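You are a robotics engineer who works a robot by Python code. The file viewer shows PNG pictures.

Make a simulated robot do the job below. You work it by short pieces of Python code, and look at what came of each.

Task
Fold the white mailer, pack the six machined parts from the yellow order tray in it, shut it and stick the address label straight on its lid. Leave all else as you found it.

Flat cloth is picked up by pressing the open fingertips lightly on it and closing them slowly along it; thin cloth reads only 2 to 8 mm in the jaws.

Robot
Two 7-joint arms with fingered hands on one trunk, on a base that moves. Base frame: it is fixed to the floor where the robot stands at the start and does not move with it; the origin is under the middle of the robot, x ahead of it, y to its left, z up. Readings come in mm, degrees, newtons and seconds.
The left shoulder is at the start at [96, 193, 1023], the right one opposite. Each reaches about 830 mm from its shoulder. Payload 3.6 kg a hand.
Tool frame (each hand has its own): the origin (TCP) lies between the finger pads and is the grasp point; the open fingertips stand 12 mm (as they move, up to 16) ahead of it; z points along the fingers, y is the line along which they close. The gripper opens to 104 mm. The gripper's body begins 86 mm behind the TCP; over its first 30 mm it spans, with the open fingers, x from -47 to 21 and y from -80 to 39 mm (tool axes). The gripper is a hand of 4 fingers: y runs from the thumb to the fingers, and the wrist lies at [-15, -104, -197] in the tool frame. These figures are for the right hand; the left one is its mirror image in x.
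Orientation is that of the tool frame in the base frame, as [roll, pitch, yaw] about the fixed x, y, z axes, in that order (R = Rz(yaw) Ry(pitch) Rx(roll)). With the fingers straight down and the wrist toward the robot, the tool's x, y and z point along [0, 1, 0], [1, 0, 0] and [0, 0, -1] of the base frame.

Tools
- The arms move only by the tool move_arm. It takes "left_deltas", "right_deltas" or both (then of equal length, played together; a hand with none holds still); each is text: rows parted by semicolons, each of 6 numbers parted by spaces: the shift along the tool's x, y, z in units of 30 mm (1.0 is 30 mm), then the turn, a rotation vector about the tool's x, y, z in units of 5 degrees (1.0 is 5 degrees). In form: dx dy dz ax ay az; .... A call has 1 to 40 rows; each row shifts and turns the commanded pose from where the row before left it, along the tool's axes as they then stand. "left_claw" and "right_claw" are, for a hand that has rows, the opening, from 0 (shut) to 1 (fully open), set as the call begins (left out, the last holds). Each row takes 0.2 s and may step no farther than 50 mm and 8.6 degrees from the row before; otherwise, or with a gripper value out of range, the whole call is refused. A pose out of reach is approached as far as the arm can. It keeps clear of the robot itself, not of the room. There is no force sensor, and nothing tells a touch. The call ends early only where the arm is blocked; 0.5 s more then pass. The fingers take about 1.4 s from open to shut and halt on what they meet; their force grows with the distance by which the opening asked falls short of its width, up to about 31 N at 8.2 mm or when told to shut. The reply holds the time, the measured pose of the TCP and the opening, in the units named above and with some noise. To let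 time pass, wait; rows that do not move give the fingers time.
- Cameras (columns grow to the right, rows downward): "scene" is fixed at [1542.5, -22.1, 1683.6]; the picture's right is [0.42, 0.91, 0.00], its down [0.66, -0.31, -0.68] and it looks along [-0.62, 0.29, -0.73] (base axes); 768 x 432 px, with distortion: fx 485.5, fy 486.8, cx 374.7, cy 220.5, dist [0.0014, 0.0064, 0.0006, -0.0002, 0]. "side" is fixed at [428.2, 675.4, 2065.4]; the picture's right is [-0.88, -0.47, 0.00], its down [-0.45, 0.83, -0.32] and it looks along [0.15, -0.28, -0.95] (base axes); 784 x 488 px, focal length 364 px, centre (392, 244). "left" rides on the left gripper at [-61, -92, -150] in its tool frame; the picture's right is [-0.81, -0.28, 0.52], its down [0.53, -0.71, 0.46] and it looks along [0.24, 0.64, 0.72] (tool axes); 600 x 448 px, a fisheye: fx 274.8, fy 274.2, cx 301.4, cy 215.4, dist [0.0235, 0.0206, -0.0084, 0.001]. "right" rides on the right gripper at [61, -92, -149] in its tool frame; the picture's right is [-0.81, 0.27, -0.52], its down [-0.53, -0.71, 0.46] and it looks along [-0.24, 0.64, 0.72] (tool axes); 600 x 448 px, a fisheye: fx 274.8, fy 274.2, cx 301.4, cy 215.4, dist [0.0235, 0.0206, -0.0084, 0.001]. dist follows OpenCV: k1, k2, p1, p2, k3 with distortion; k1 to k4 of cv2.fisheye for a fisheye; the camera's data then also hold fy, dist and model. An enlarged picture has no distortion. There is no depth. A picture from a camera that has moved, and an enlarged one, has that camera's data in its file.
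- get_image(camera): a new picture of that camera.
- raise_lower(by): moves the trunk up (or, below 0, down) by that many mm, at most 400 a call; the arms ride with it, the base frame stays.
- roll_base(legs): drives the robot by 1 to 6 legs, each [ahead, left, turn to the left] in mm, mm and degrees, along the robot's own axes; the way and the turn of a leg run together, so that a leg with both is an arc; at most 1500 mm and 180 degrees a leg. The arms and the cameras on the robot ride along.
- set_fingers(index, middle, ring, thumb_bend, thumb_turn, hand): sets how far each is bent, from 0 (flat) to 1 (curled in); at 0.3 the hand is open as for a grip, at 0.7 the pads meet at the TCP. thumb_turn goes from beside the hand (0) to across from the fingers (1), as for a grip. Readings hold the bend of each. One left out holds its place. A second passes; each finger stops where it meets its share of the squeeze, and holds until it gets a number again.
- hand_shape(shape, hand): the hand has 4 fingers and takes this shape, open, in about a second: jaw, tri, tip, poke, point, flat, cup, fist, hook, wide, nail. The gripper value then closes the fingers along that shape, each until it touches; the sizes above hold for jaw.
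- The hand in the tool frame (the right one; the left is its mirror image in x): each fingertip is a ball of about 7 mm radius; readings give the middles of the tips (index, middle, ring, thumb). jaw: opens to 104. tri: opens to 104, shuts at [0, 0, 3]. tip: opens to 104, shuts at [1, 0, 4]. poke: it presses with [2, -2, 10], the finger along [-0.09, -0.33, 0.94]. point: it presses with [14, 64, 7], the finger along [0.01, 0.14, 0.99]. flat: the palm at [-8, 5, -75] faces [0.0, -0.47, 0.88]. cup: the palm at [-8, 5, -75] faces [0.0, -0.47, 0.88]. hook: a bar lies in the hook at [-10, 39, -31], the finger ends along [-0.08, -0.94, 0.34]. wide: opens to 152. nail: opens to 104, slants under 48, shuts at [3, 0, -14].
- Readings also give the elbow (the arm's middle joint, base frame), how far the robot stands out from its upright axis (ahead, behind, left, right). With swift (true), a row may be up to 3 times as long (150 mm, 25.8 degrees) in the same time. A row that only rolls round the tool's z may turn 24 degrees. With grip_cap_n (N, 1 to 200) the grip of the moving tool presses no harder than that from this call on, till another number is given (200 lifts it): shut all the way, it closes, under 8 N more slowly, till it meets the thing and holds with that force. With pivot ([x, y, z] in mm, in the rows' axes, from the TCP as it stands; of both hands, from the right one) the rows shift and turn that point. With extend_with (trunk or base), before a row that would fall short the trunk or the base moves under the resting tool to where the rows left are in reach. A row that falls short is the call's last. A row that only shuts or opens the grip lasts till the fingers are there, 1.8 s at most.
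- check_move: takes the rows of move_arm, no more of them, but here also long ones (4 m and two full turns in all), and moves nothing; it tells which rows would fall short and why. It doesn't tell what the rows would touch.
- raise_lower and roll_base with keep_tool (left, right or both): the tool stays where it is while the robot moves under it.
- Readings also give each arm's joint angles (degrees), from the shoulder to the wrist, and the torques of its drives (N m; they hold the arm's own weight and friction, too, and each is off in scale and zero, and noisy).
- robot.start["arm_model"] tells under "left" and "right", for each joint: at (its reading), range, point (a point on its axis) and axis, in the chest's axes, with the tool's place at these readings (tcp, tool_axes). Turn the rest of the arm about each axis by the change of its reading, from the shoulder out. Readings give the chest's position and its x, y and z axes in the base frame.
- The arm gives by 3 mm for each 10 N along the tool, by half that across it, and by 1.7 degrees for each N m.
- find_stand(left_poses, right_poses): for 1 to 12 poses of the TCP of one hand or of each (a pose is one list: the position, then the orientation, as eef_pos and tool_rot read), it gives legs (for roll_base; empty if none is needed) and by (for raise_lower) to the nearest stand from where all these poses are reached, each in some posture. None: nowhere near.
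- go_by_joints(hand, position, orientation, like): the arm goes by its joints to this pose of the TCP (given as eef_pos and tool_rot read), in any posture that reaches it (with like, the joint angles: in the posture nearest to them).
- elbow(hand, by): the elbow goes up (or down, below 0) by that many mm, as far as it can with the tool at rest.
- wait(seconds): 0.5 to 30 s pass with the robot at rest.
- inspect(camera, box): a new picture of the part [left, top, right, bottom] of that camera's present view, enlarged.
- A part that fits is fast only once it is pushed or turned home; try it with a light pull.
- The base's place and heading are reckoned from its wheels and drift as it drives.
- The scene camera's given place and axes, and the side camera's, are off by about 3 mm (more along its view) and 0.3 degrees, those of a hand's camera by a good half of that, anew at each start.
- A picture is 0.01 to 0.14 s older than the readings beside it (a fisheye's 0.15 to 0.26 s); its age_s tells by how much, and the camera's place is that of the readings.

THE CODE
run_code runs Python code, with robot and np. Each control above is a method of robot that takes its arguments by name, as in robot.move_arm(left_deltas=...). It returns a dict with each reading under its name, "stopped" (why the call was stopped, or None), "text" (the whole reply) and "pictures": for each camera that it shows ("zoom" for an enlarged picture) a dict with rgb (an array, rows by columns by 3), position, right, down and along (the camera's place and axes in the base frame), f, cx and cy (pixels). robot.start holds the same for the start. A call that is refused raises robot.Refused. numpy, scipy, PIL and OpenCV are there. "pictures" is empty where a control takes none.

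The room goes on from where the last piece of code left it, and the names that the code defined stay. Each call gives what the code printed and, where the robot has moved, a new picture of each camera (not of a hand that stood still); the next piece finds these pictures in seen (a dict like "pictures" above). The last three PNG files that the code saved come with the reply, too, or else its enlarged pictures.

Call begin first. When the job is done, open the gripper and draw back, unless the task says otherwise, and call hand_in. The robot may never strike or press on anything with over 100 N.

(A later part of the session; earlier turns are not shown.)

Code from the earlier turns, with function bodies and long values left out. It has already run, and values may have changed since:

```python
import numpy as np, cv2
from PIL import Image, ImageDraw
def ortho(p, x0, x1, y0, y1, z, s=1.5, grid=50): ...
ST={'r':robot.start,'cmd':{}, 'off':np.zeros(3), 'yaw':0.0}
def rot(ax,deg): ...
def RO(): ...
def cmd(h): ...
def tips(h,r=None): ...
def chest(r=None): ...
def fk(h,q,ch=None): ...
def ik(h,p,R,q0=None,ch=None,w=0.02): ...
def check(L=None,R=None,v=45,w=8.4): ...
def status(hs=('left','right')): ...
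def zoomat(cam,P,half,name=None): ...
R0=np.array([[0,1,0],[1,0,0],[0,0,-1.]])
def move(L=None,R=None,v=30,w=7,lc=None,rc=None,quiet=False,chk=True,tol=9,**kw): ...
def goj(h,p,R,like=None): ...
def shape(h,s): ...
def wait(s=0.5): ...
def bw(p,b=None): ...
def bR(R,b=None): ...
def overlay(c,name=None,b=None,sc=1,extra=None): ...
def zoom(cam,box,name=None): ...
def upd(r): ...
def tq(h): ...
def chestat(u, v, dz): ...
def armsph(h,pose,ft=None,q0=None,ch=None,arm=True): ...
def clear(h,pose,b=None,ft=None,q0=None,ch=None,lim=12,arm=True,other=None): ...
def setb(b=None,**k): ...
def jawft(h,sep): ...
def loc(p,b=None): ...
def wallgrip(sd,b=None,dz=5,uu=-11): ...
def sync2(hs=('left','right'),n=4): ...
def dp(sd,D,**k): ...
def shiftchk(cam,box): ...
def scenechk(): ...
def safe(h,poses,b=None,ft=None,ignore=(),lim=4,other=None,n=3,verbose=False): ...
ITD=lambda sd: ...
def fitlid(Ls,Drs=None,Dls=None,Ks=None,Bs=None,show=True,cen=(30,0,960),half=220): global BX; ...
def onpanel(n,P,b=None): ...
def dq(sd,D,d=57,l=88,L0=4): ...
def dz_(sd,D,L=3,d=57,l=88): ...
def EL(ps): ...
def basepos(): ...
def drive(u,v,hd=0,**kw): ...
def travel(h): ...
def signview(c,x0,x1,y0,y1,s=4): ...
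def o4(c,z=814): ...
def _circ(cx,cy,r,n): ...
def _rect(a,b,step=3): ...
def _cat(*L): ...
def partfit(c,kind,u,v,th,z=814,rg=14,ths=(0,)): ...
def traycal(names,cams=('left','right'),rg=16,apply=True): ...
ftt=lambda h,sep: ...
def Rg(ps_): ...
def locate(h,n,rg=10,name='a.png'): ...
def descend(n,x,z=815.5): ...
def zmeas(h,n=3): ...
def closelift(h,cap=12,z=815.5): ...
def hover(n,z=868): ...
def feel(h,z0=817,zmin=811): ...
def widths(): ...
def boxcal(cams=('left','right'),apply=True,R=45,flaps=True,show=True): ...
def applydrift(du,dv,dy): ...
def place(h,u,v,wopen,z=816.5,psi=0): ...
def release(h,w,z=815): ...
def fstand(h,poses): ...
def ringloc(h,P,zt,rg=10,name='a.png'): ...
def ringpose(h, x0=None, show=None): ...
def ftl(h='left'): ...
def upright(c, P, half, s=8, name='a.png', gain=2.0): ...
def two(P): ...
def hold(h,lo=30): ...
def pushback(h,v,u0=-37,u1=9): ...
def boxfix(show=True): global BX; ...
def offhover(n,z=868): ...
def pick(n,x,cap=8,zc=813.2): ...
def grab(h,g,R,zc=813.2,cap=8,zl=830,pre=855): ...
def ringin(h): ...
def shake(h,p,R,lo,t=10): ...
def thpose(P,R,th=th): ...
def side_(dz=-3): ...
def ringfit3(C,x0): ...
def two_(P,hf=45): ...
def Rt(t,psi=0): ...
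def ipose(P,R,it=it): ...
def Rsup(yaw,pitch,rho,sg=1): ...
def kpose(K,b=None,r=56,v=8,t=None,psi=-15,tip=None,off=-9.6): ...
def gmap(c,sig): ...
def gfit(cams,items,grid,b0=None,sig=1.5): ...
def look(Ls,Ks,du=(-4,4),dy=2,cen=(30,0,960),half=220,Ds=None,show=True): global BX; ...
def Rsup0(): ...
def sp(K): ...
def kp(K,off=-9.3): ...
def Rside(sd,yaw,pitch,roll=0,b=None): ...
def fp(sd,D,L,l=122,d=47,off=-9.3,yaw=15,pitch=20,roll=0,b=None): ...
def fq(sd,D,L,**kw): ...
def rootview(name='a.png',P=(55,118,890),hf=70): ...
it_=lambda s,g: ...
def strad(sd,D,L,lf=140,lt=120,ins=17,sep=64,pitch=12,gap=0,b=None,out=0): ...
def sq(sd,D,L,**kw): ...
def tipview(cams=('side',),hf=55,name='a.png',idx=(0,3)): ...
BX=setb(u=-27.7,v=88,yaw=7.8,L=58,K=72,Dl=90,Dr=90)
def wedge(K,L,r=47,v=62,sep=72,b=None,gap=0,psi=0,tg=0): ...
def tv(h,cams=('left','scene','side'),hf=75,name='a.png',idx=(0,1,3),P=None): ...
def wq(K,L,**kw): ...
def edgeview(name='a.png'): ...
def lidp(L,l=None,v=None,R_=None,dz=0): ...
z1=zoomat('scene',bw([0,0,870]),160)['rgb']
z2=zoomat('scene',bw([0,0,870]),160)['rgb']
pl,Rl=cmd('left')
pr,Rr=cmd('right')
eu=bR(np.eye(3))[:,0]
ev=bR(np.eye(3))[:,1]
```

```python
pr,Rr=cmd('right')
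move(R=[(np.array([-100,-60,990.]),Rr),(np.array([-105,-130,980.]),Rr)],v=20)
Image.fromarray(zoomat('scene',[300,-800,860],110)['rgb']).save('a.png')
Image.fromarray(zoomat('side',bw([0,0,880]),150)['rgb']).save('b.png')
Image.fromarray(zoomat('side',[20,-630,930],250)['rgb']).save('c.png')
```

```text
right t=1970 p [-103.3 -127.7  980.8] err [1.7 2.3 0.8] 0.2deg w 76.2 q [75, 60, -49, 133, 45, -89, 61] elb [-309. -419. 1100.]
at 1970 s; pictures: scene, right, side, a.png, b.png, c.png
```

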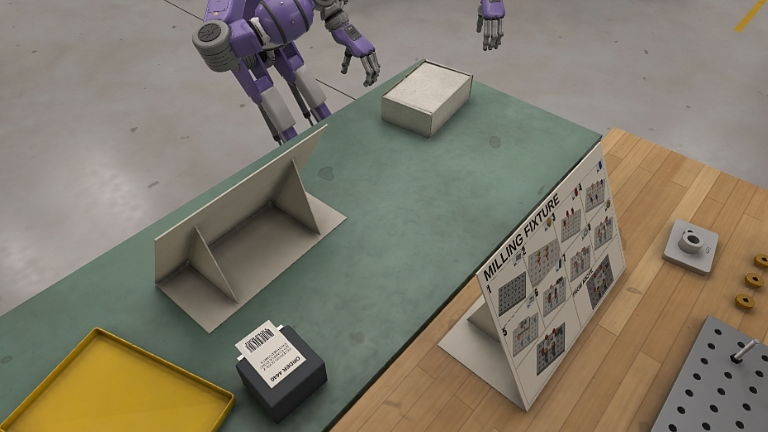

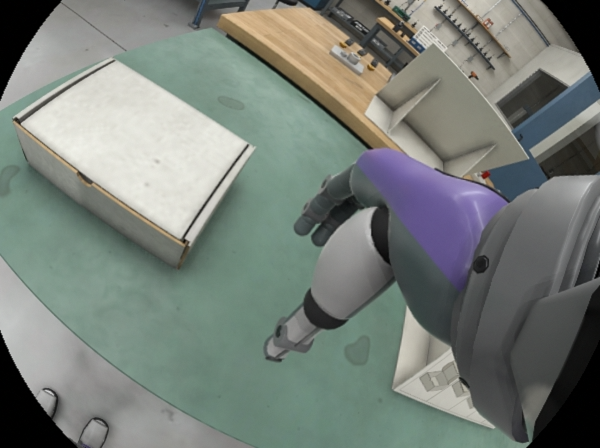

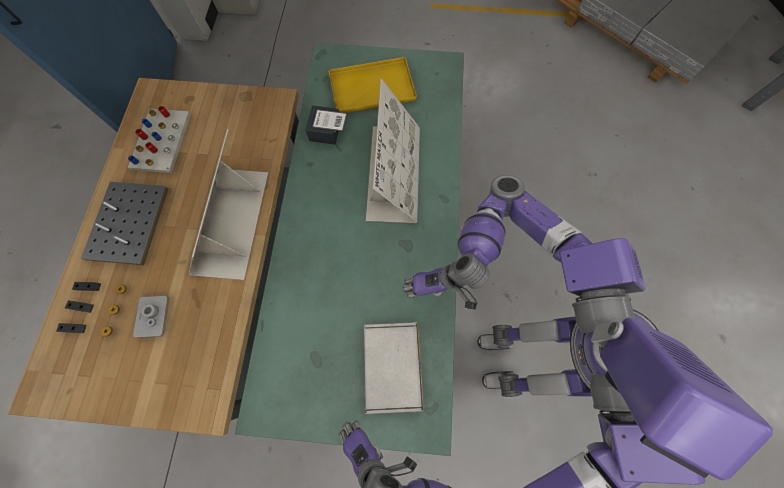

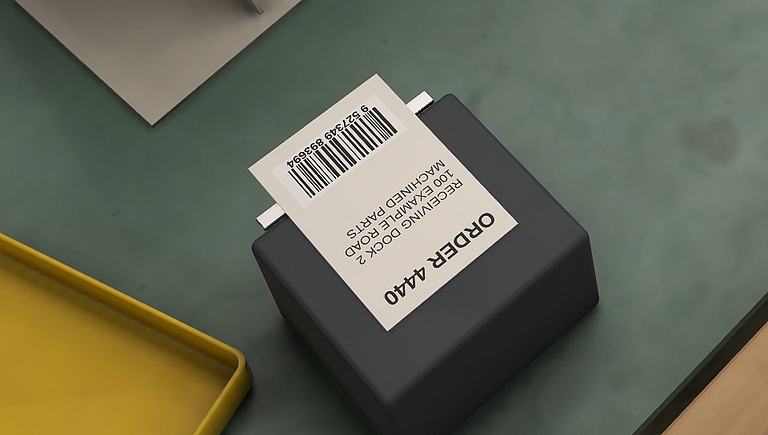

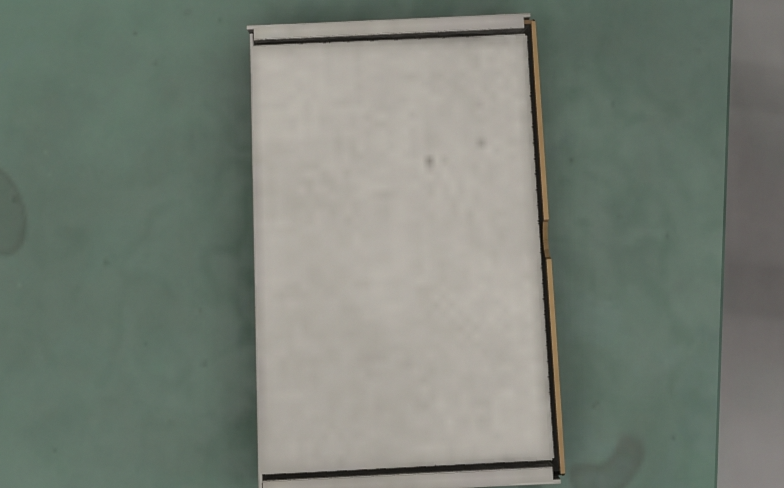

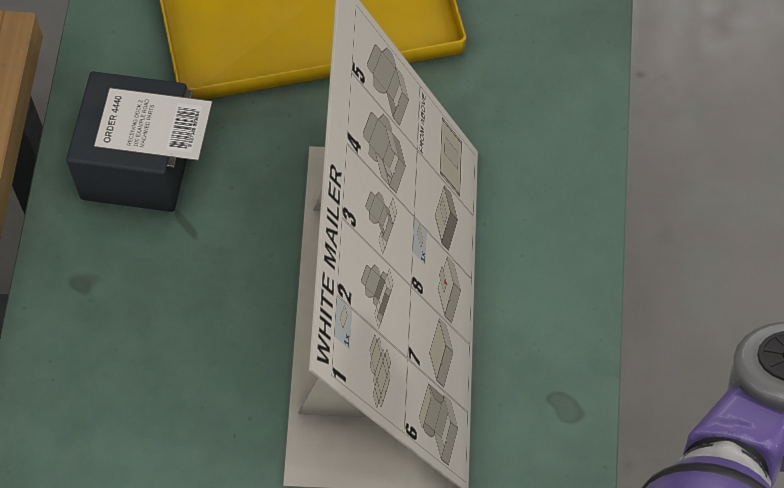

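```python
cs=zoomat('side',bw([0,0,880]),165); cc=zoomat('scene',bw([0,0,860]),170)
BX=setb(BX,L=91.5,K=90)
overlay(cs,'a.png'); overlay(cc,'b.png')
d1=zoomat('scene',[280,-800,870],80); d2=zoomat('side',[280,-800,870],100)
o1=ortho(d1,220,400,-880,-720,876,3,20); o2=ortho(d2,220,400,-880,-720,876,3,20)
print(type(o1))
Image.fromarray(np.hstack([np.array(o1),np.array(o2)])).save('c.png')
print(BX['u'],BX['v'],BX['yaw'])
```

```text
<class 'PIL.Image.Image'>
-24.7 88.0 7.3
at 1970 s; pictures: a.png, b.png, c.png
```

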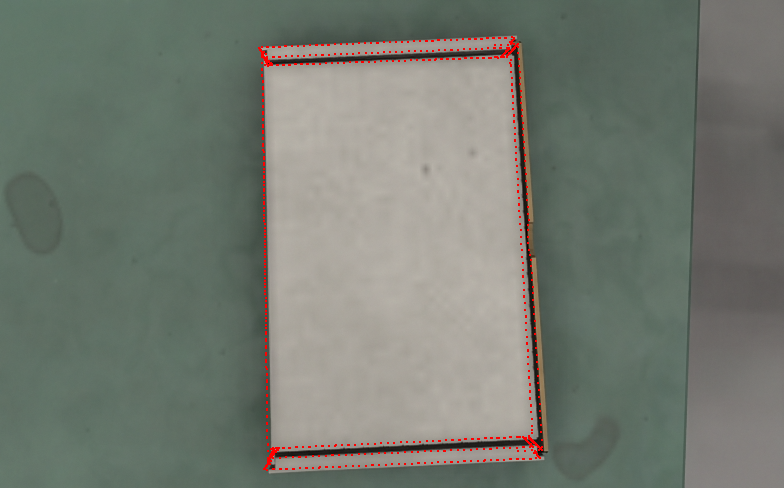

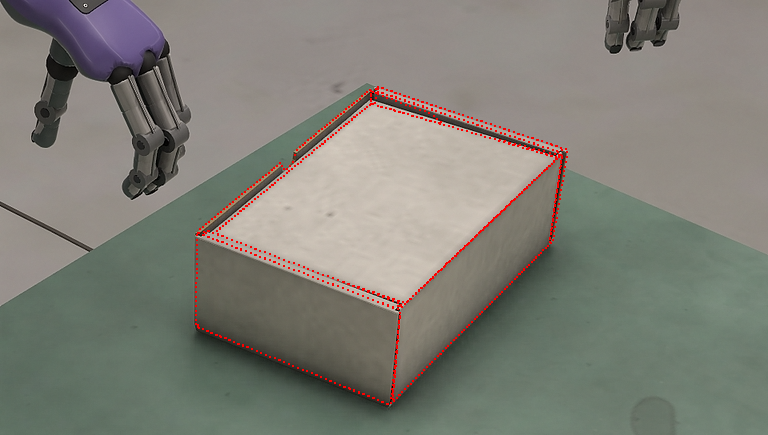

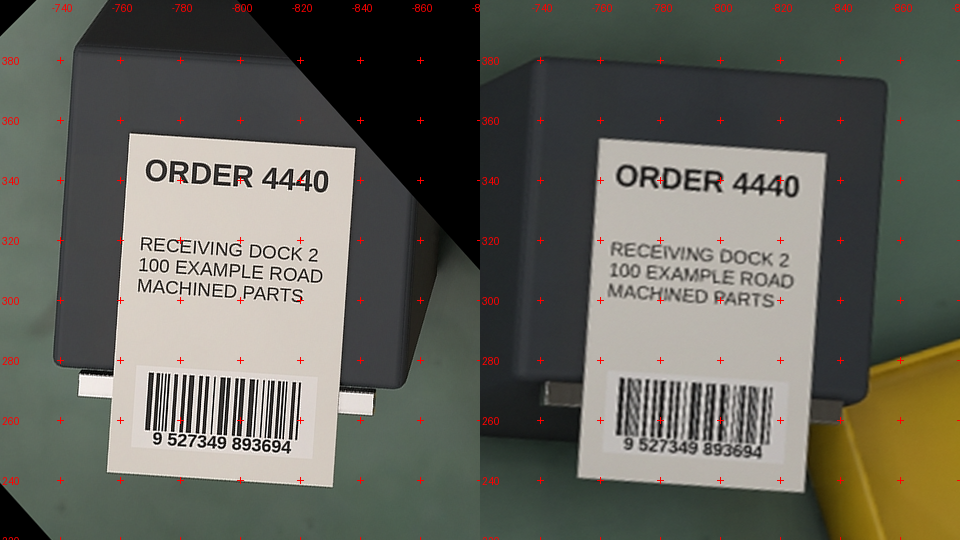

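```python
ch0=chest(); print(ch0, basepos())
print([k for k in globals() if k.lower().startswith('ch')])
r=ik('right',*cmd('right')); print(r)
s=armsph('right',cmd('right')); print(type(s), s if not hasattr(s,'shape') else s.shape)
print({k:np.round(v['range'],0) if isinstance(v,dict) else v for k,v in enumerate(robot.start['arm_model']['right']['joints'])} if 'joints' in robot.start['arm_model']['right'] else robot.start['arm_model']['right'])
```

```text
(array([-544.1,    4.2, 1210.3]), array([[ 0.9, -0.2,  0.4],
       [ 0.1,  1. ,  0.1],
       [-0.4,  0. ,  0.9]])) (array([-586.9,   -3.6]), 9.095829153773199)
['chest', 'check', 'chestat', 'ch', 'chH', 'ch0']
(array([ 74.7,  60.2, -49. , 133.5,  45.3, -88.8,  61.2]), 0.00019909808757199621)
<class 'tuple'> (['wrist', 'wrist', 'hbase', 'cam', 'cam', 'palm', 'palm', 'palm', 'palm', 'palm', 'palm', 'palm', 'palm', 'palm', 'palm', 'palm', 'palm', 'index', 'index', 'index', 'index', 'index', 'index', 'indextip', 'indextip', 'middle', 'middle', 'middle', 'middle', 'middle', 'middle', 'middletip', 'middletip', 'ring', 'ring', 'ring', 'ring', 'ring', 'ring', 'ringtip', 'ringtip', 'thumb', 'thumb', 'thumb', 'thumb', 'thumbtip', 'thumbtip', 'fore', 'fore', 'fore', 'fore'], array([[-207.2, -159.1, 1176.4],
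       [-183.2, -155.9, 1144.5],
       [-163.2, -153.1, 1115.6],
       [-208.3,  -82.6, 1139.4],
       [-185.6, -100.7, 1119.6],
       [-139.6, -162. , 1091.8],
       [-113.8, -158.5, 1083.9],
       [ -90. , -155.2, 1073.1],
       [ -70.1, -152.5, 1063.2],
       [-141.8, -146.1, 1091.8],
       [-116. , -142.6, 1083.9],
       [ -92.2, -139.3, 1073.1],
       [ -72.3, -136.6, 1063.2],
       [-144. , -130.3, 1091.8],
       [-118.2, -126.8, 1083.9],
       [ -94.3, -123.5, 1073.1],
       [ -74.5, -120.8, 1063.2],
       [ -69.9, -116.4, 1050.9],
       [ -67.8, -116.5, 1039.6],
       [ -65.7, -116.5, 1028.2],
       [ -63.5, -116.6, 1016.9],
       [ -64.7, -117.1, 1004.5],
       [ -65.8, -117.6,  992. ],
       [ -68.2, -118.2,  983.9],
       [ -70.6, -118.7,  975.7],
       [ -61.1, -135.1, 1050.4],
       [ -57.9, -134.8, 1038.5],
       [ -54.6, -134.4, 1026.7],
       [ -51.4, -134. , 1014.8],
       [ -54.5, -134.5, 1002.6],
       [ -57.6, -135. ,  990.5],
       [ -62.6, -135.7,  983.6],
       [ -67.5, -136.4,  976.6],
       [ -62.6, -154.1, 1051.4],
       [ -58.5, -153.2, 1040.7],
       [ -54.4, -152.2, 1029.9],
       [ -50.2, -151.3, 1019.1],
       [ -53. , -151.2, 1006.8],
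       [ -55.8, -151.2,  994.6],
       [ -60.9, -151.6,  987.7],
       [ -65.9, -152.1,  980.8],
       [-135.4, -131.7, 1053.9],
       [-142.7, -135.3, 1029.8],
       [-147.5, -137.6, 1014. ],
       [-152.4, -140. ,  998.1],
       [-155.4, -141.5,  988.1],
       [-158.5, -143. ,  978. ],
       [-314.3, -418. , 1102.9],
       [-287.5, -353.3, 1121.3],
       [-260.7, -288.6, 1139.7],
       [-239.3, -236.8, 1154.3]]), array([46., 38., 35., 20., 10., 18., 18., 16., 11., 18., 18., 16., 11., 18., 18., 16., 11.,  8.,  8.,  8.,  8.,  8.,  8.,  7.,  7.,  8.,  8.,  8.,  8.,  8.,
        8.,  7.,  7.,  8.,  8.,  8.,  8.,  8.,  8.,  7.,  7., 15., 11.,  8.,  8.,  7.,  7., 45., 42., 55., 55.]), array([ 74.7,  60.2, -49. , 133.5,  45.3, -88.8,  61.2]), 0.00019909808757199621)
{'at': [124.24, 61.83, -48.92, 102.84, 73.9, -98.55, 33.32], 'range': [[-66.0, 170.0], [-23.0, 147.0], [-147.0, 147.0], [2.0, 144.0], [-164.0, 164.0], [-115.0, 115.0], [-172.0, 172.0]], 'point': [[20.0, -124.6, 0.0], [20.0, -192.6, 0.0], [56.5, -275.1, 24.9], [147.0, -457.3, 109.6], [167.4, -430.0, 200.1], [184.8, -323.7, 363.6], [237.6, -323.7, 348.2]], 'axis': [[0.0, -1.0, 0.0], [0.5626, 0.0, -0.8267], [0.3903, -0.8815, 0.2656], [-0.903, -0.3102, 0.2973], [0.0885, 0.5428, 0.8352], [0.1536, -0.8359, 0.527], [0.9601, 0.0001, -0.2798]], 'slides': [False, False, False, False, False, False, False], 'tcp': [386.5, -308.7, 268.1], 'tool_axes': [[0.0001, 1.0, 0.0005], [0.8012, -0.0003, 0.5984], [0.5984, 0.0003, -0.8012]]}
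at 1970 s; pictures: none, as the robot has not moved
```

```python
LBC=np.array([297,-797.5,873.]); LBY=-3.6
def lab(x,y,z=0): return LBC+rot('z',LBY)@[x,y,z]
def Rup(psi,pitch=0,roll=0):
    z=rot('z',psi)@rot('y',pitch)@np.array([1.,0,0]); y=np.array([0,0,-1.]); y=y-z*(y@z); y/=np.linalg.norm(y); y=rot(z,roll)@y
    return np.c_[np.cross(y,z),y,z]
def chst(u,v,hd,dz):
    p,R=chestat(0,0,dz); Rz=rot('z',hd); return Rz@p+[u,v,0],Rz@R
SG=np.array([[-74+164*s,v,803+267*s] for s in np.linspace(0,1,32) for v in np.linspace(-840,-420,43)]+[[u,v,803] for u in np.linspace(-74,116,20) for v in np.linspace(-840,-420,43)]+[[ (-74+164*s)+(116-(-74+164*s))*t,v,803+267*s*(1-t)] for s in np.linspace(0,.7,15) for t in np.linspace(0,1,15) for v in (-760,-500)])
from scipy.spatial import cKDTree
SGT=cKDTree(SG)
def signclr(h,pose,ft=None,q0=None,ch=None):
    n,P,r,q,e=armsph(h,pose,ft=ft,q0=q0,ch=ch); d=SGT.query(P)[0]-r; j=d.argmin(); k=(P[:,2]-r).argmin()
    return round(d[j]),n[j],round((P[:,2]-r)[k]),n[k],q,e
rng=np.array(robot.start['arm_model']['right']['range'])
res=[]
for psi in (30,45,60):
  R=Rup(psi); G=lab(-45,-8)
  for v in (-950,-1020,-1090,-1160):
    for dz in (40,105,180):
      c=chst(-500,v,0,dz); best=None
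      for q0 in ([60,20,-20,70,90,-30,-90],[60,20,-20,70,-90,30,90],[60,20,-20,70,0,0,0],[60,20,-20,70,140,20,0],[60,20,-20,70,-140,20,0]):
        q,e=ik('right',G,R,q0=np.array(q0,float),ch=c); m=np.minimum(q-rng[:,0],rng[:,1]-q).min()
        if e<1 and (best is None or m>best[0]): best=(m,q)
      if best is None: print(psi,v,dz,'-'); continue
      print(psi,v,dz,round(best[0]),best[1].round(0),signclr('right',(G,R),jawft('right',40),best[1],c)[:4])
```

```text
30 -950 40 22 [ 108.   -1.  -78.   57.   40.  -45. -142.] (13, 'wrist', 826, 'middle')
30 -950 105 17 [  98.   -6.  -78.   43.   40.  -35. -148.] (13, 'wrist', 826, 'middle')
30 -950 180 -
30 -1020 40 5 [ 109.  -18.  -73.   34.   40.  -41. -149.] (13, 'wrist', 826, 'middle')
30 -1020 105 -
30 -1020 180 -
30 -1090 40 -
30 -1090 105 -
30 -1090 180 -
30 -1160 40 -
30 -1160 105 -
30 -1160 180 -
45 -950 40 26 [ 113.    3.  -87.   53. -107.   33.    9.] (58, 'palm', 826, 'middle')
45 -950 105 19 [ 108.   -4. -102.   37.  -80.   21.  -10.] (58, 'palm', 826, 'middle')
45 -950 180 -
45 -1020 40 10 [ 119.  -13. -103.   32.  -83.   26.    1.] (58, 'palm', 826, 'middle')
45 -1020 105 -
45 -1020 180 -
45 -1090 40 -
45 -1090 105 -
45 -1090 180 -
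45 -1160 40 -
45 -1160 105 -
45 -1160 180 -
60 -950 40 23 [114.   0. -86.  38. -69.  38. -39.] (72, 'palm', 826, 'middle')
60 -950 105 -
60 -950 180 -
60 -1020 40 -
60 -1020 105 -
60 -1020 180 -
60 -1090 40 -
60 -1090 105 -
60 -1090 180 -
60 -1160 40 -
60 -1160 105 -
60 -1160 180 -
at 1970 s; pictures: none, as the robot has not moved
```

```python
def tipft(sep):
    f=jawft('right',sep); return f
def labpose(a,h0=0.5,u0=0,v0=-20.5,b=None,yaw=0):
    # label frame (centre, axes) with the far end on the lid, tilted by a (near end up)
    Rl=bR(rot('z',yaw)@rot('y',a),b); far=bw([u0+56.5,v0,883.5+h0],b); return far-Rl[:,0]*56.5,Rl
for psi in (38,45,52):
  Rrel=rot('z',-LBY)@Rup(psi); 
  for gy in (-5,-20):
    prel=np.array([-45,gy,0.])-Rrel[:,2]*3.5
    for a in (10,15,20,25):
        C,Rl=labpose(a); pose=(C+Rl@prel,Rl@Rrel)
        out=[]
        for st in ((-590,0,9,180),(-640,100,9,105),(-640,150,0,60)):
            c=chst(*st); best=None
            for q0 in ([100,0,-80,60,40,-40,-140],[100,0,-80,60,-100,30,0],[60,20,-20,70,90,-30,-90],[60,20,-20,70,-90,30,90]):
                q,e=ik('right',*pose,q0=np.array(q0,float),ch=c); m=np.minimum(q-rng[:,0],rng[:,1]-q).min()
                if e<1 and (best is None or m>best[0]): best=(round(m),q.round(0))
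            out.append(best)
        r=clear('right',pose,ft=jawft('right',14),lim=10,arm=False)[0]
        print(psi,gy,a,r, out if gy==-5 and a==20 else '')
```

```text
38 -5 10 {'index-F': -6, 'middle-F': -4, 'ring-F': -5, 'index-L': 0, 'indextip-L': 8, 'middle-L': 2, 'ring-L': 4, 'index-K': 0, 'middle-K': 2, 'ring-K': 4} 
38 -5 15 {'index-F': 3, 'middle-F': 6, 'ring-F': 7} 
38 -5 20 {} [(31, array([  70.,   41.,  -59.,  113., -124.,   61.,   27.])), (32, array([103.,  62., -80., 112., -95.,  49.,  15.])), (36, array([  85.,   45.,  -41.,  108., -100.,   77.,    5.]))]
38 -5 25 {} 
38 -20 10 {'index-F': -6, 'middle-F': -4, 'ring-F': -5, 'index-L': 0, 'indextip-L': 8, 'middle-L': 2, 'ring-L': 4, 'index-K': 0, 'middle-K': 2, 'ring-K': 4} 
38 -20 15 {'index-F': 3, 'middle-F': 6, 'ring-F': 7} 
38 -20 20 {} 
38 -20 25 {} 
45 -5 10 {'palm-F': 3, 'index-F': -5, 'middle-F': -7, 'ring-F': -5, 'palm-L': 8, 'index-L': -3, 'indextip-L': 8, 'middle-L': 2, 'ring-L': 4, 'palm-K': 8, 'index-K': -3, 'middle-K': 2, 'ring-K': 4} 
45 -5 15 {'palm-F': 6, 'index-F': 0, 'middle-F': 4, 'ring-F': 7, 'index-L': 9, 'index-K': 9} 
45 -5 20 {} [(35, array([  92.,   47.,  -86.,  109., -109.,   41.,   22.])), (36, array([ 72.,  51., -37., 108., -98.,  70.,  -1.])), (41, array([107.,  55., -72., 103., -79.,  59.,  -7.]))]
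45 -5 25 {} 
45 -20 10 {'palm-F': 3, 'index-F': -5, 'middle-F': -7, 'ring-F': -5, 'palm-L': 8, 'index-L': -3, 'indextip-L': 8, 'middle-L': 2, 'ring-L': 4, 'palm-K': 8, 'index-K': -3, 'middle-K': 2, 'ring-K': 4, 'palm-Fr': 9} 
45 -20 15 {'palm-F': 6, 'index-F': 0, 'middle-F': 4, 'ring-F': 7, 'index-L': 9, 'index-K': 9} 
45 -20 20 {} 
45 -20 25 {} 
52 -5 10 {'palm-F': -6, 'index-F': -5, 'middle-F': -7, 'ring-F': -5, 'ringtip-F': 10, 'palm-L': -1, 'index-L': -7, 'indextip-L': 8, 'middle-L': -1, 'ring-L': 4, 'palm-K': -1, 'index-K': -7, 'middle-K': -1, 'ring-K': 4, 'palm-Fr': 8, 'palm-Sr': 10, 'palm-Tr': 7, 'palm-Ir': 7} 
52 -5 15 {'palm-F': -2, 'index-F': -2, 'middle-F': 2, 'ring-F': 6, 'palm-L': 8, 'index-L': 5, 'palm-K': 8, 'index-K': 5} 
52 -5 20 {'palm-F': 10} [(39, array([  67.,   41.,  -52.,  105., -106.,   59.,   -0.])), (42, array([ 97.,  61., -73., 102., -75.,  53., -15.])), (47, array([104.,  53., -68.,  97., -72.,  64., -18.]))]
52 -5 25 {} 
52 -20 10 {'palm-F': -6, 'index-F': -5, 'middle-F': -7, 'ring-F': -5, 'ringtip-F': 10, 'palm-L': -1, 'index-L': -7, 'indextip-L': 8, 'middle-L': -1, 'ring-L': 4, 'palm-K': 0, 'index-K': -7, 'middle-K': -1, 'ring-K': 4, 'palm-Fr': -1, 'index-Fr': 8, 'palm-Dr': 6, 'index-Dr': 4, 'palm-Sr': 2, 'palm-Tr': 3, 'index-Tr': 7, 'palm-Ir': 2, 'index-Ir': 6} 
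52 -20 15 {'palm-F': -2, 'index-F': -2, 'middle-F': 2, 'ring-F': 6, 'palm-L': 8, 'index-L': 5, 'palm-K': 8, 'index-K': 5, 'palm-Fr': 3, 'index-Dr': 10, 'palm-Sr': 5, 'palm-Tr': 3, 'index-Tr': 7, 'palm-Ir': 3, 'index-Ir': 7} 
52 -20 20 {'palm-F': 10} 
52 -20 25 {}
at 1970 s; pictures: none, as the robot has not moved
```

```python
pr,Rr=cmd('right')
for s in ('tri','tip'):
    shape('right',s)
    for c in (0.25,0.0):
        move(R=[(pr,Rr)]*5,rc=c,grip_cap_n=8,quiet=True); wait(0.8)
        print(s,c,ST['r']['right_grip_width'],ST['r']['right_fingertips'],ST['r']['right_bend'])
    Image.fromarray(np.hstack([zoomat('right',pr,50)['rgb'],np.array(Image.fromarray(zoomat('scene',pr+[0,0,30],80)['rgb']).resize((1059,600)))])).save('a.png' if s=='tri' else 'b.png')
```

```text
tri 0.25 28.0 [[7.7, 19.5, 4.3], [-9.0, 20.0, 4.2], [-23.9, -7.5, -55.3], [-0.1, -21.7, 2.9]] [0.6, 0.6, 0.95, 0.59, 1.0]
tri 0.0 0.0 [[7.4, 2.9, 4.1], [-9.6, 1.4, 3.6], [-25.4, -4.5, -66.4], [-0.3, -5.3, 2.8]] [0.71, 0.71, 1.0, 0.7, 1.0]
tip 0.25 26.8 [[0.2, 20.0, 4.1], [-9.3, -4.1, -47.2], [-25.1, -6.5, -55.3], [-0.3, -20.1, 3.4]] [0.6, 0.93, 0.95, 0.6, 1.0]
tip 0.0 0.3 [[1.7, 4.0, 4.2], [-9.0, -2.2, -59.1], [-24.0, -3.7, -65.6], [-0.3, -4.3, 2.9]] [0.69, 1.0, 1.0, 0.7, 1.0]
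at 1986 s; pictures: scene, right, side, a.png, b.png
```

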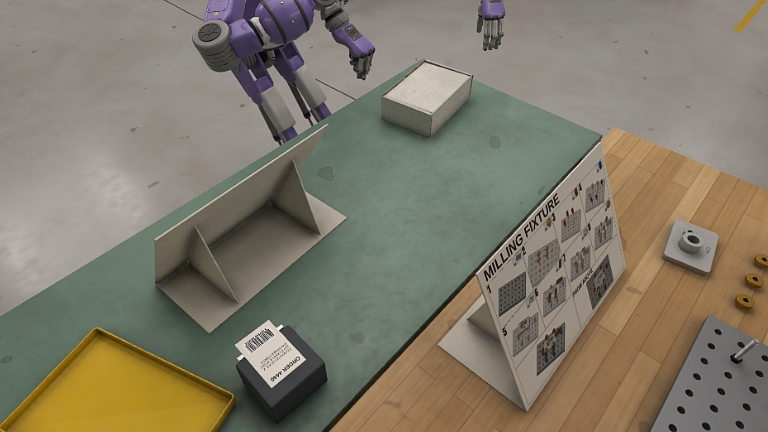

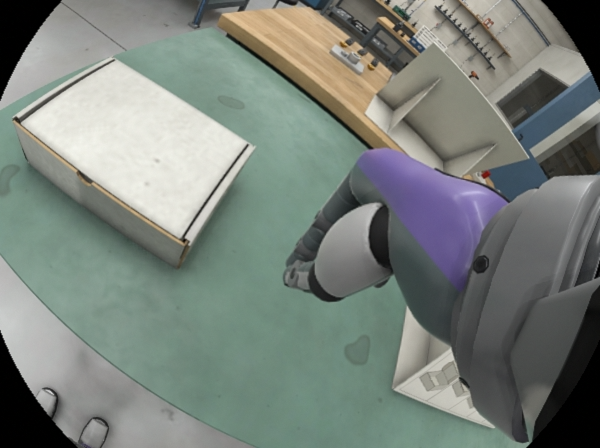

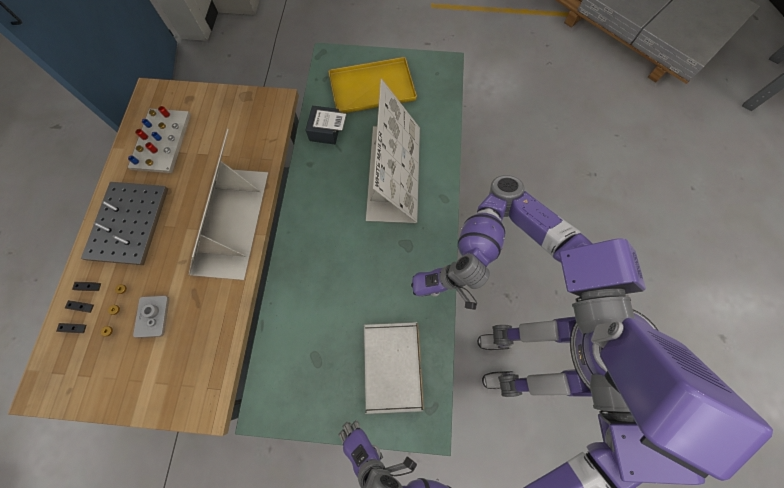

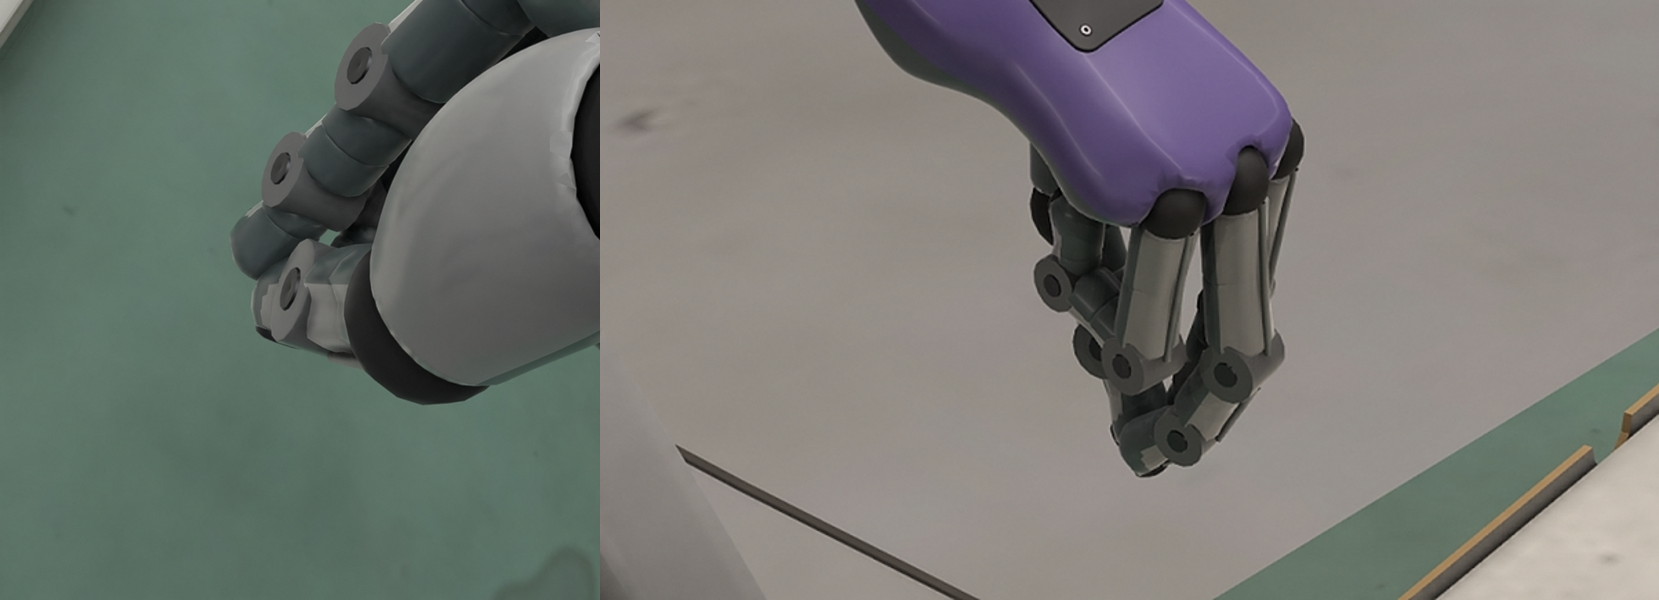

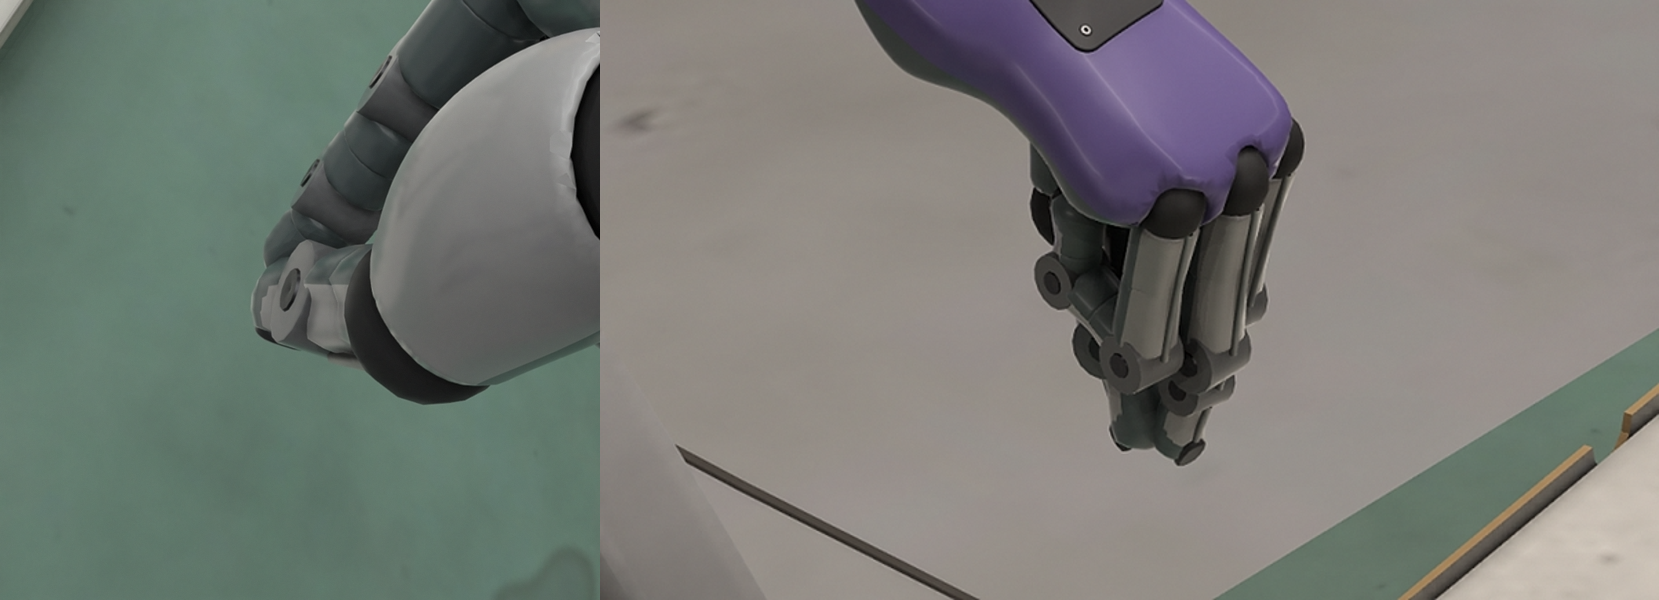

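```python
shape('right','tri')
move(R=[cmd('right')]*4,rc=0.3,quiet=True)
bp,hd=basepos()
PL=(np.r_[bp,0]+rot('z',hd)@[300,440,960],rot('z',hd+10)@R0)
PR=travel('right')
print(PL[0],PR[0])
print(ik('left',*PL))
print(check(L=[(np.array([-100,400,980.]),rot('z',-10)@R0),PL]))
move(L=[(np.array([-100,400,980.]),rot('z',-10)@R0),PL],R=[(PR[0]+[0,-10,20],PR[1]),(PR[0]+[0,-10,20],PR[1])],v=25)
drive(-670,-20,0)
status()
```

```text
[-360.3  478.2  960. ] [-105.8  -98.8  935. ]
(array([106. , 124.2, -95.3, 135.9,  65. , -44.1,  32.4]), 0.03207517867502001)
every row is in reach
left fingertips at the last pose, as now bent (base frame): [[-69.0, 889.0, 956.0], [-81.0, 901.0, 956.0], [-92.0, 913.0, 960.0], [-141.0, 827.0, 957.0]]
left t=1993 p [-362.   476.6  959.9] err [-1.8 -1.6 -0.1] 0.4deg w 80.5 q [66, 127, -74, 136, 54, -22, 55] elb [-698.  446. 1333.]
right t=1993 p [-105.7 -109.   954.8] err [ 0.2 -0.2 -0.2] 0.3deg w 31.3 q [73, 56, -52, 132, 40, -89, 62] elb [-304. -404. 1083.]
base (array([-675.5,  -11.5]), -0.10417084622680495)
left t=1996 p [-377.9  426.4  959.5] err [0.1 0.2 0.2] 0.0deg w 80.5 q [66, 127, -74, 136, 54, -22, 54] elb [-713.  448. 1332.]
right t=1996 p [-215.9 -193.1  954.8] err [ 0.2 -0.9  0.2] 0.0deg w 31.3 q [73, 56, -52, 132, 40, -88, 62] elb [-459. -452. 1085.]
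at 1996 s; pictures: scene, right, left, side
```

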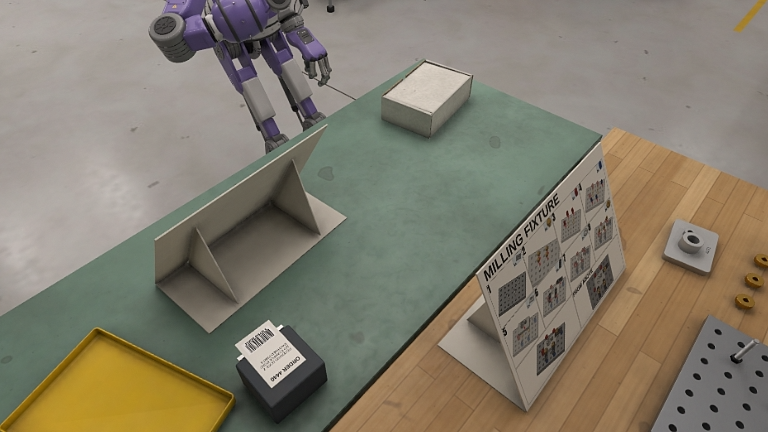

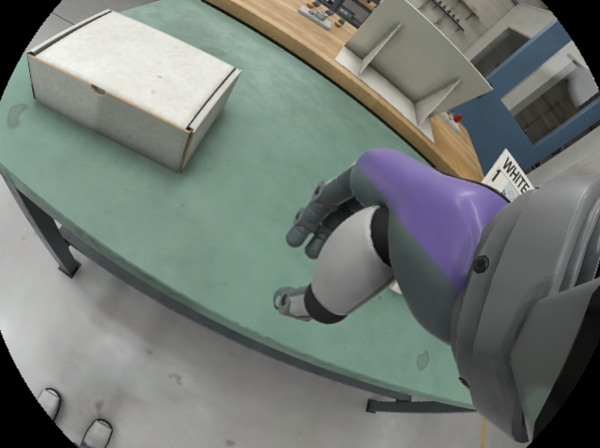

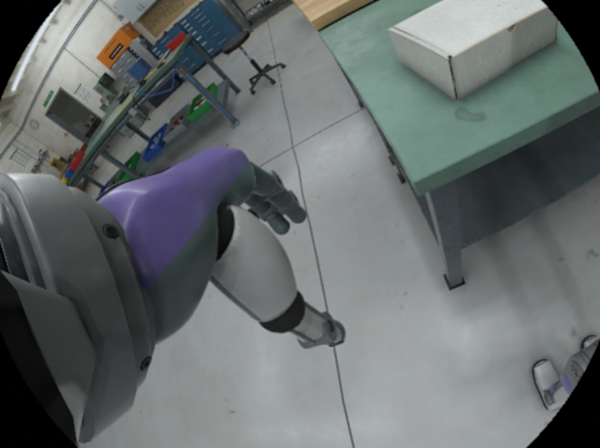

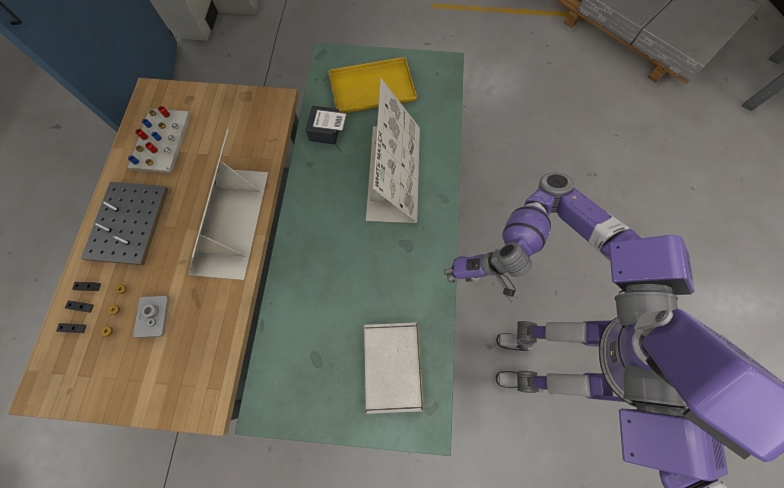

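```python
drive(-675,-915,0)
r=upd(robot.raise_lower(by=-135,keep_tool='both')); print(r['stopped']); sync2()
print(chest(),basepos()); status()
```

```text
base (array([-688.4, -922.9]), -0.20417084622680637)
None
(array([-626.9, -926.8, 1155.8]), array([[ 0.9,  0. ,  0.5],
       [-0. ,  1. , -0. ],
       [-0.5,  0. ,  0.9]])) (array([-688.4, -922.9]), -0.20417084622680637)
left t=2008 p [-386.1 -486.6  958.8] err [ 0.  0. -0.] 0.0deg w 80.5 q [54, 143, -63, 138, 75, -7, 45] elb [-691. -525. 1363.]
right t=2008 p [ -223.2 -1104.9   954.3] err [ 0.  0. -0.] 0.0deg w 31.3 q [83, 55, -46, 136, 49, -97, 62] elb [ -441. -1365.  1045.]
at 2008 s; pictures: scene, right, left, side
```

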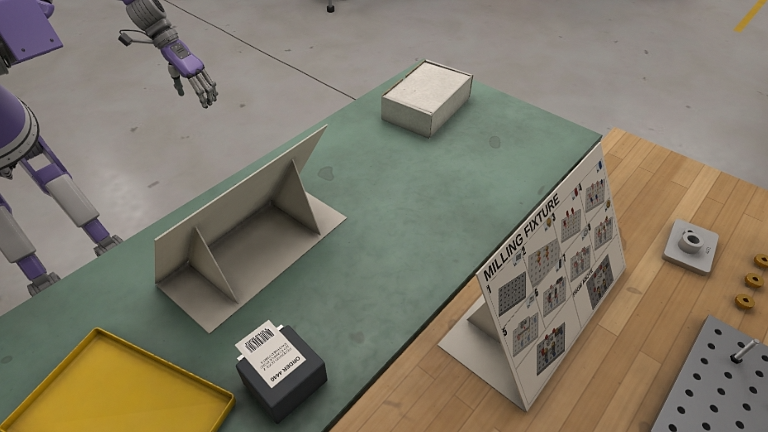

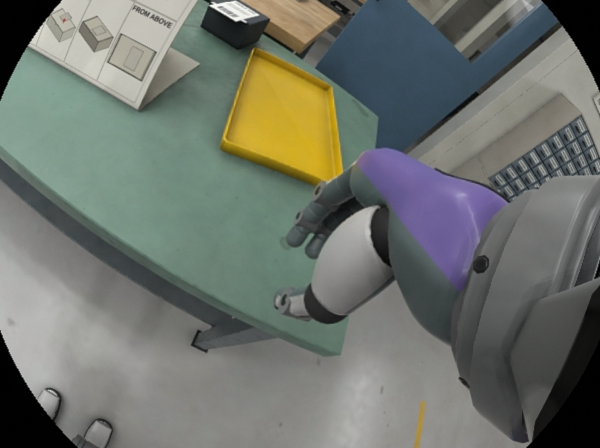

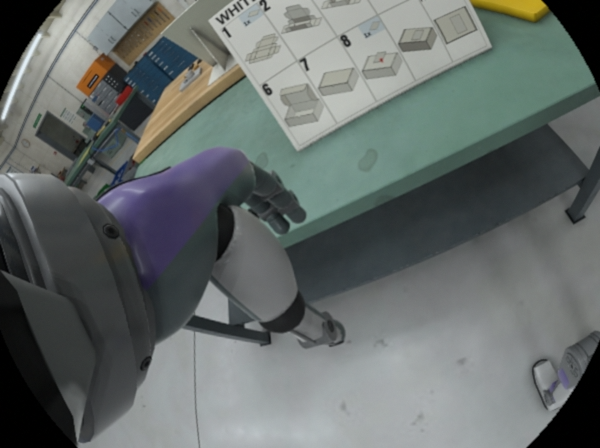

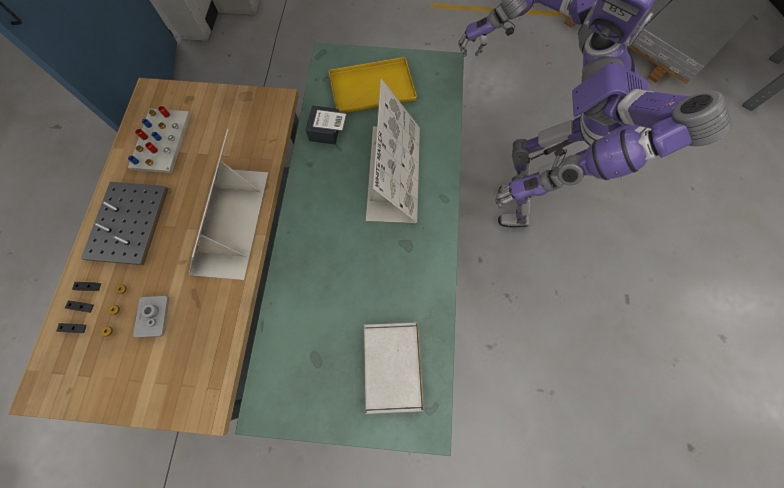

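```python
zoom('left',[330,0,500,100],'a.png')
zoom('right',[40,0,200,110],'b.png')
for q in ([35,20,0,25,0,0,0],[20,25,0,50,0,0,0],[10,30,0,70,60,-20,0],[10,45,-20,70,60,-20,0],[0,45,0,80,60,-20,0],[30,60,-30,70,60,-20,0]):
    f=fk('left',np.array(q,float)); print(q,[np.round(x,1) for x in f[:2]][0]-np.r_[basepos()[0],0], np.round(f[1][:,2],2))
```

```text
[35, 20, 0, 25, 0, 0, 0] [332.1 448.3 408.7] [-0.1  0.3 -0.9]
[20, 25, 0, 50, 0, 0, 0] [343.2 466.  460.7] [ 0.1  0.4 -0.9]
[10, 30, 0, 70, 60, -20, 0] [334.  372.5 499.8] [ 0.1 -0.3 -0.9]
[10, 45, -20, 70, 60, -20, 0] [261.3 394.5 482. ] [-0.2 -0.2 -1. ]
[0, 45, 0, 80, 60, -20, 0] [307.1 445.9 553.2] [-0.  -0.1 -1. ]
[30, 60, -30, 70, 60, -20, 0] [427.5 500.6 600.4] [-0.   0.1 -1. ]
at 2008 s; pictures: a.png, b.png
```

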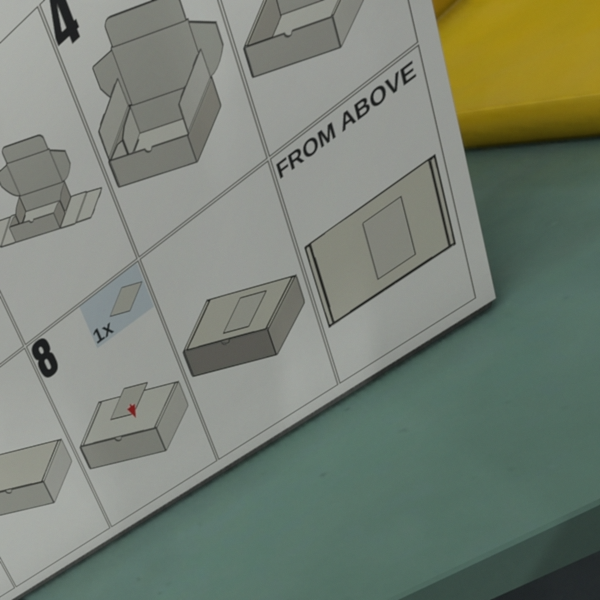

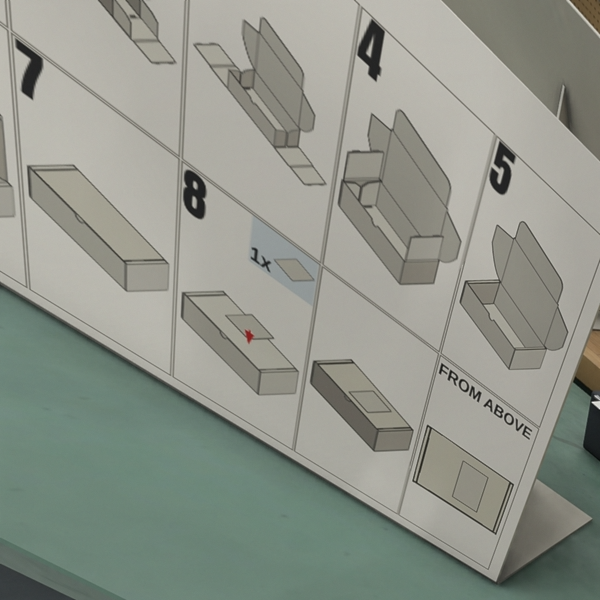

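```python
bp,hd=basepos(); B=np.r_[bp,0]
for P_,yw in (([150,600,800],40),([150,620,760],0),([170,600,760],-30)):
    print(ik('left',B+P_,rot('z',yw)@R0,q0=np.array([10,70,-30,90,60,-20,0.])))
tg=(B+[170,600,780],rot('z',0)@R0)
goj('left',*tg,like=[10,70,-30,90,60,-20,0])
status()
r=upd(robot.raise_lower(by=-80,keep_tool='right')); print(r['stopped']); sync2()
print(chest(),basepos()); status()
```

```text
(array([ 20. , 120. , -88.7, 111.6, 116.4,  39.7,  19. ]), 0.02003710579523224)
(array([  6.6, 107.1, -82. ,  83.8,  75.3,  55.1,  28.5]), 0.016666119502549856)
(array([ 131.4,  123. , -128.5,   74.7,  134.3,  -59. ,  -98.8]), 0.055053646491113085)
left t=2010 p [-518.3 -323.7  781. ] err [ 0.1 -0.8  1. ] 0.1deg w 80.5 q [25, 112, -90, 92, 69, 46, 29] elb [-603. -439. 1235.]
left t=2010 p [-518.3 -323.7  781. ] err [ 0.1 -0.8  1. ] 0.1deg w 80.5 q [25, 112, -90, 92, 69, 46, 29] elb [-603. -439. 1235.]
right t=2010 p [ -223.3 -1105.1   954.3] err [-0.1 -0.2 -0. ] 0.0deg w 31.3 q [83, 55, -46, 136, 49, -97, 62] elb [ -441. -1365.  1045.]
None
(array([-614. , -927.1, 1082.3]), array([[ 0.8,  0. ,  0.6],
       [-0. ,  1. , -0. ],
       [-0.6,  0. ,  0.8]])) (array([-688.4, -922.9]), -0.20417084622680637)
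left t=2014 p [-519.7 -323.3  699.8] err [-0. -0. -0.] 0.0deg w 80.5 q [26, 111, -90, 91, 72, 49, 27] elb [-583. -433. 1155.]
right t=2014 p [ -223.5 -1105.5   955. ] err [-0.  -0.1 -0.2] 0.0deg w 31.3 q [97, 52, -39, 135, 60, -109, 62] elb [ -400. -1354.   996.]
at 2014 s; pictures: scene, left, side
```

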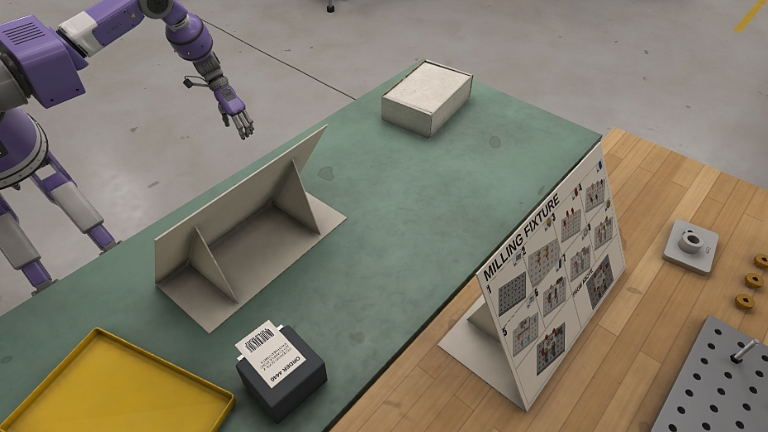

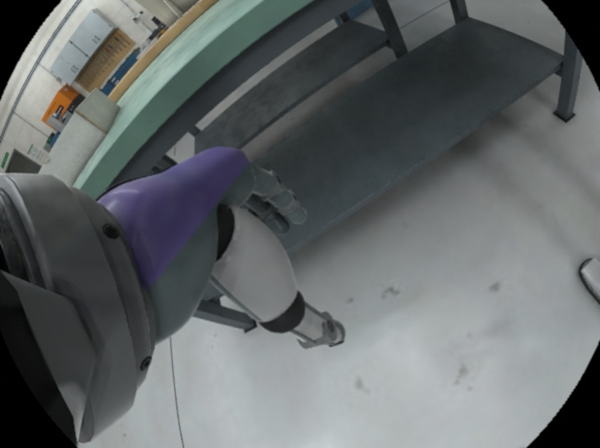

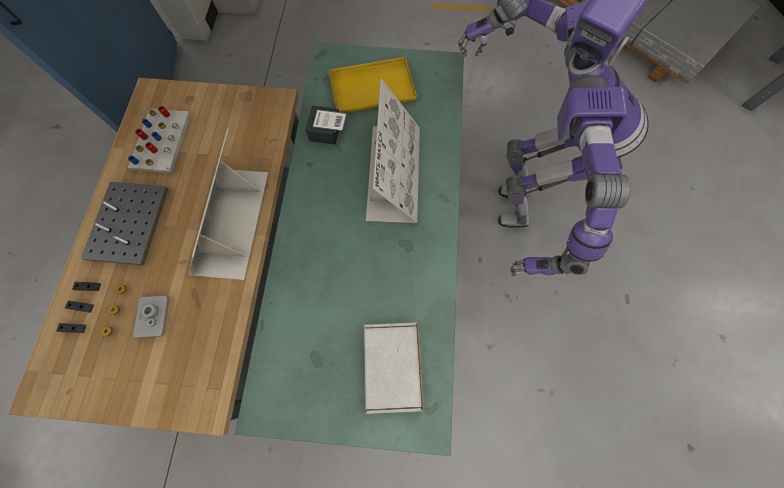

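```python
PSI=40
tg=(np.array([-110,-1060,950.]),Rup(PSI))
q,e=ik('right',*tg,q0=np.array([100,40,-70,110,-100,50,0.])); print(q,e,signclr('right',tg,jawft('right',45),q)[:4])
goj('right',*tg,like=[float(x) for x in q])
status()
tv('right',cams=('scene','side'),hf=90,idx=(0,1,3))
tv('left',cams=('scene','side'),hf=90,idx=(0,1,3),name='b.png')
```

```text
[  97.6   65.8  -62.3  124.4 -113.7   47.7   20.8] 0.010487819076715251 (218, 'ringtip', 903, 'middle')
right t=2018 p [ -109.  -1059.7   950.9] err [1.  0.3 0.9] 0.2deg w 31.3 q [98, 66, -62, 125, -114, 48, 21] elb [ -454. -1394.  1015.]
left t=2018 p [-519.7 -323.3  699.8] err [-0. -0. -0.] 0.0deg w 80.5 q [26, 112, -90, 92, 72, 49, 27] elb [-584. -434. 1158.]
right t=2018 p [ -109.  -1059.7   950.9] err [1.  0.3 0.9] 0.2deg w 31.3 q [98, 66, -62, 125, -114, 48, 21] elb [ -454. -1394.  1015.]
at 2018 s; pictures: scene, right, side, a.png, b.png
```

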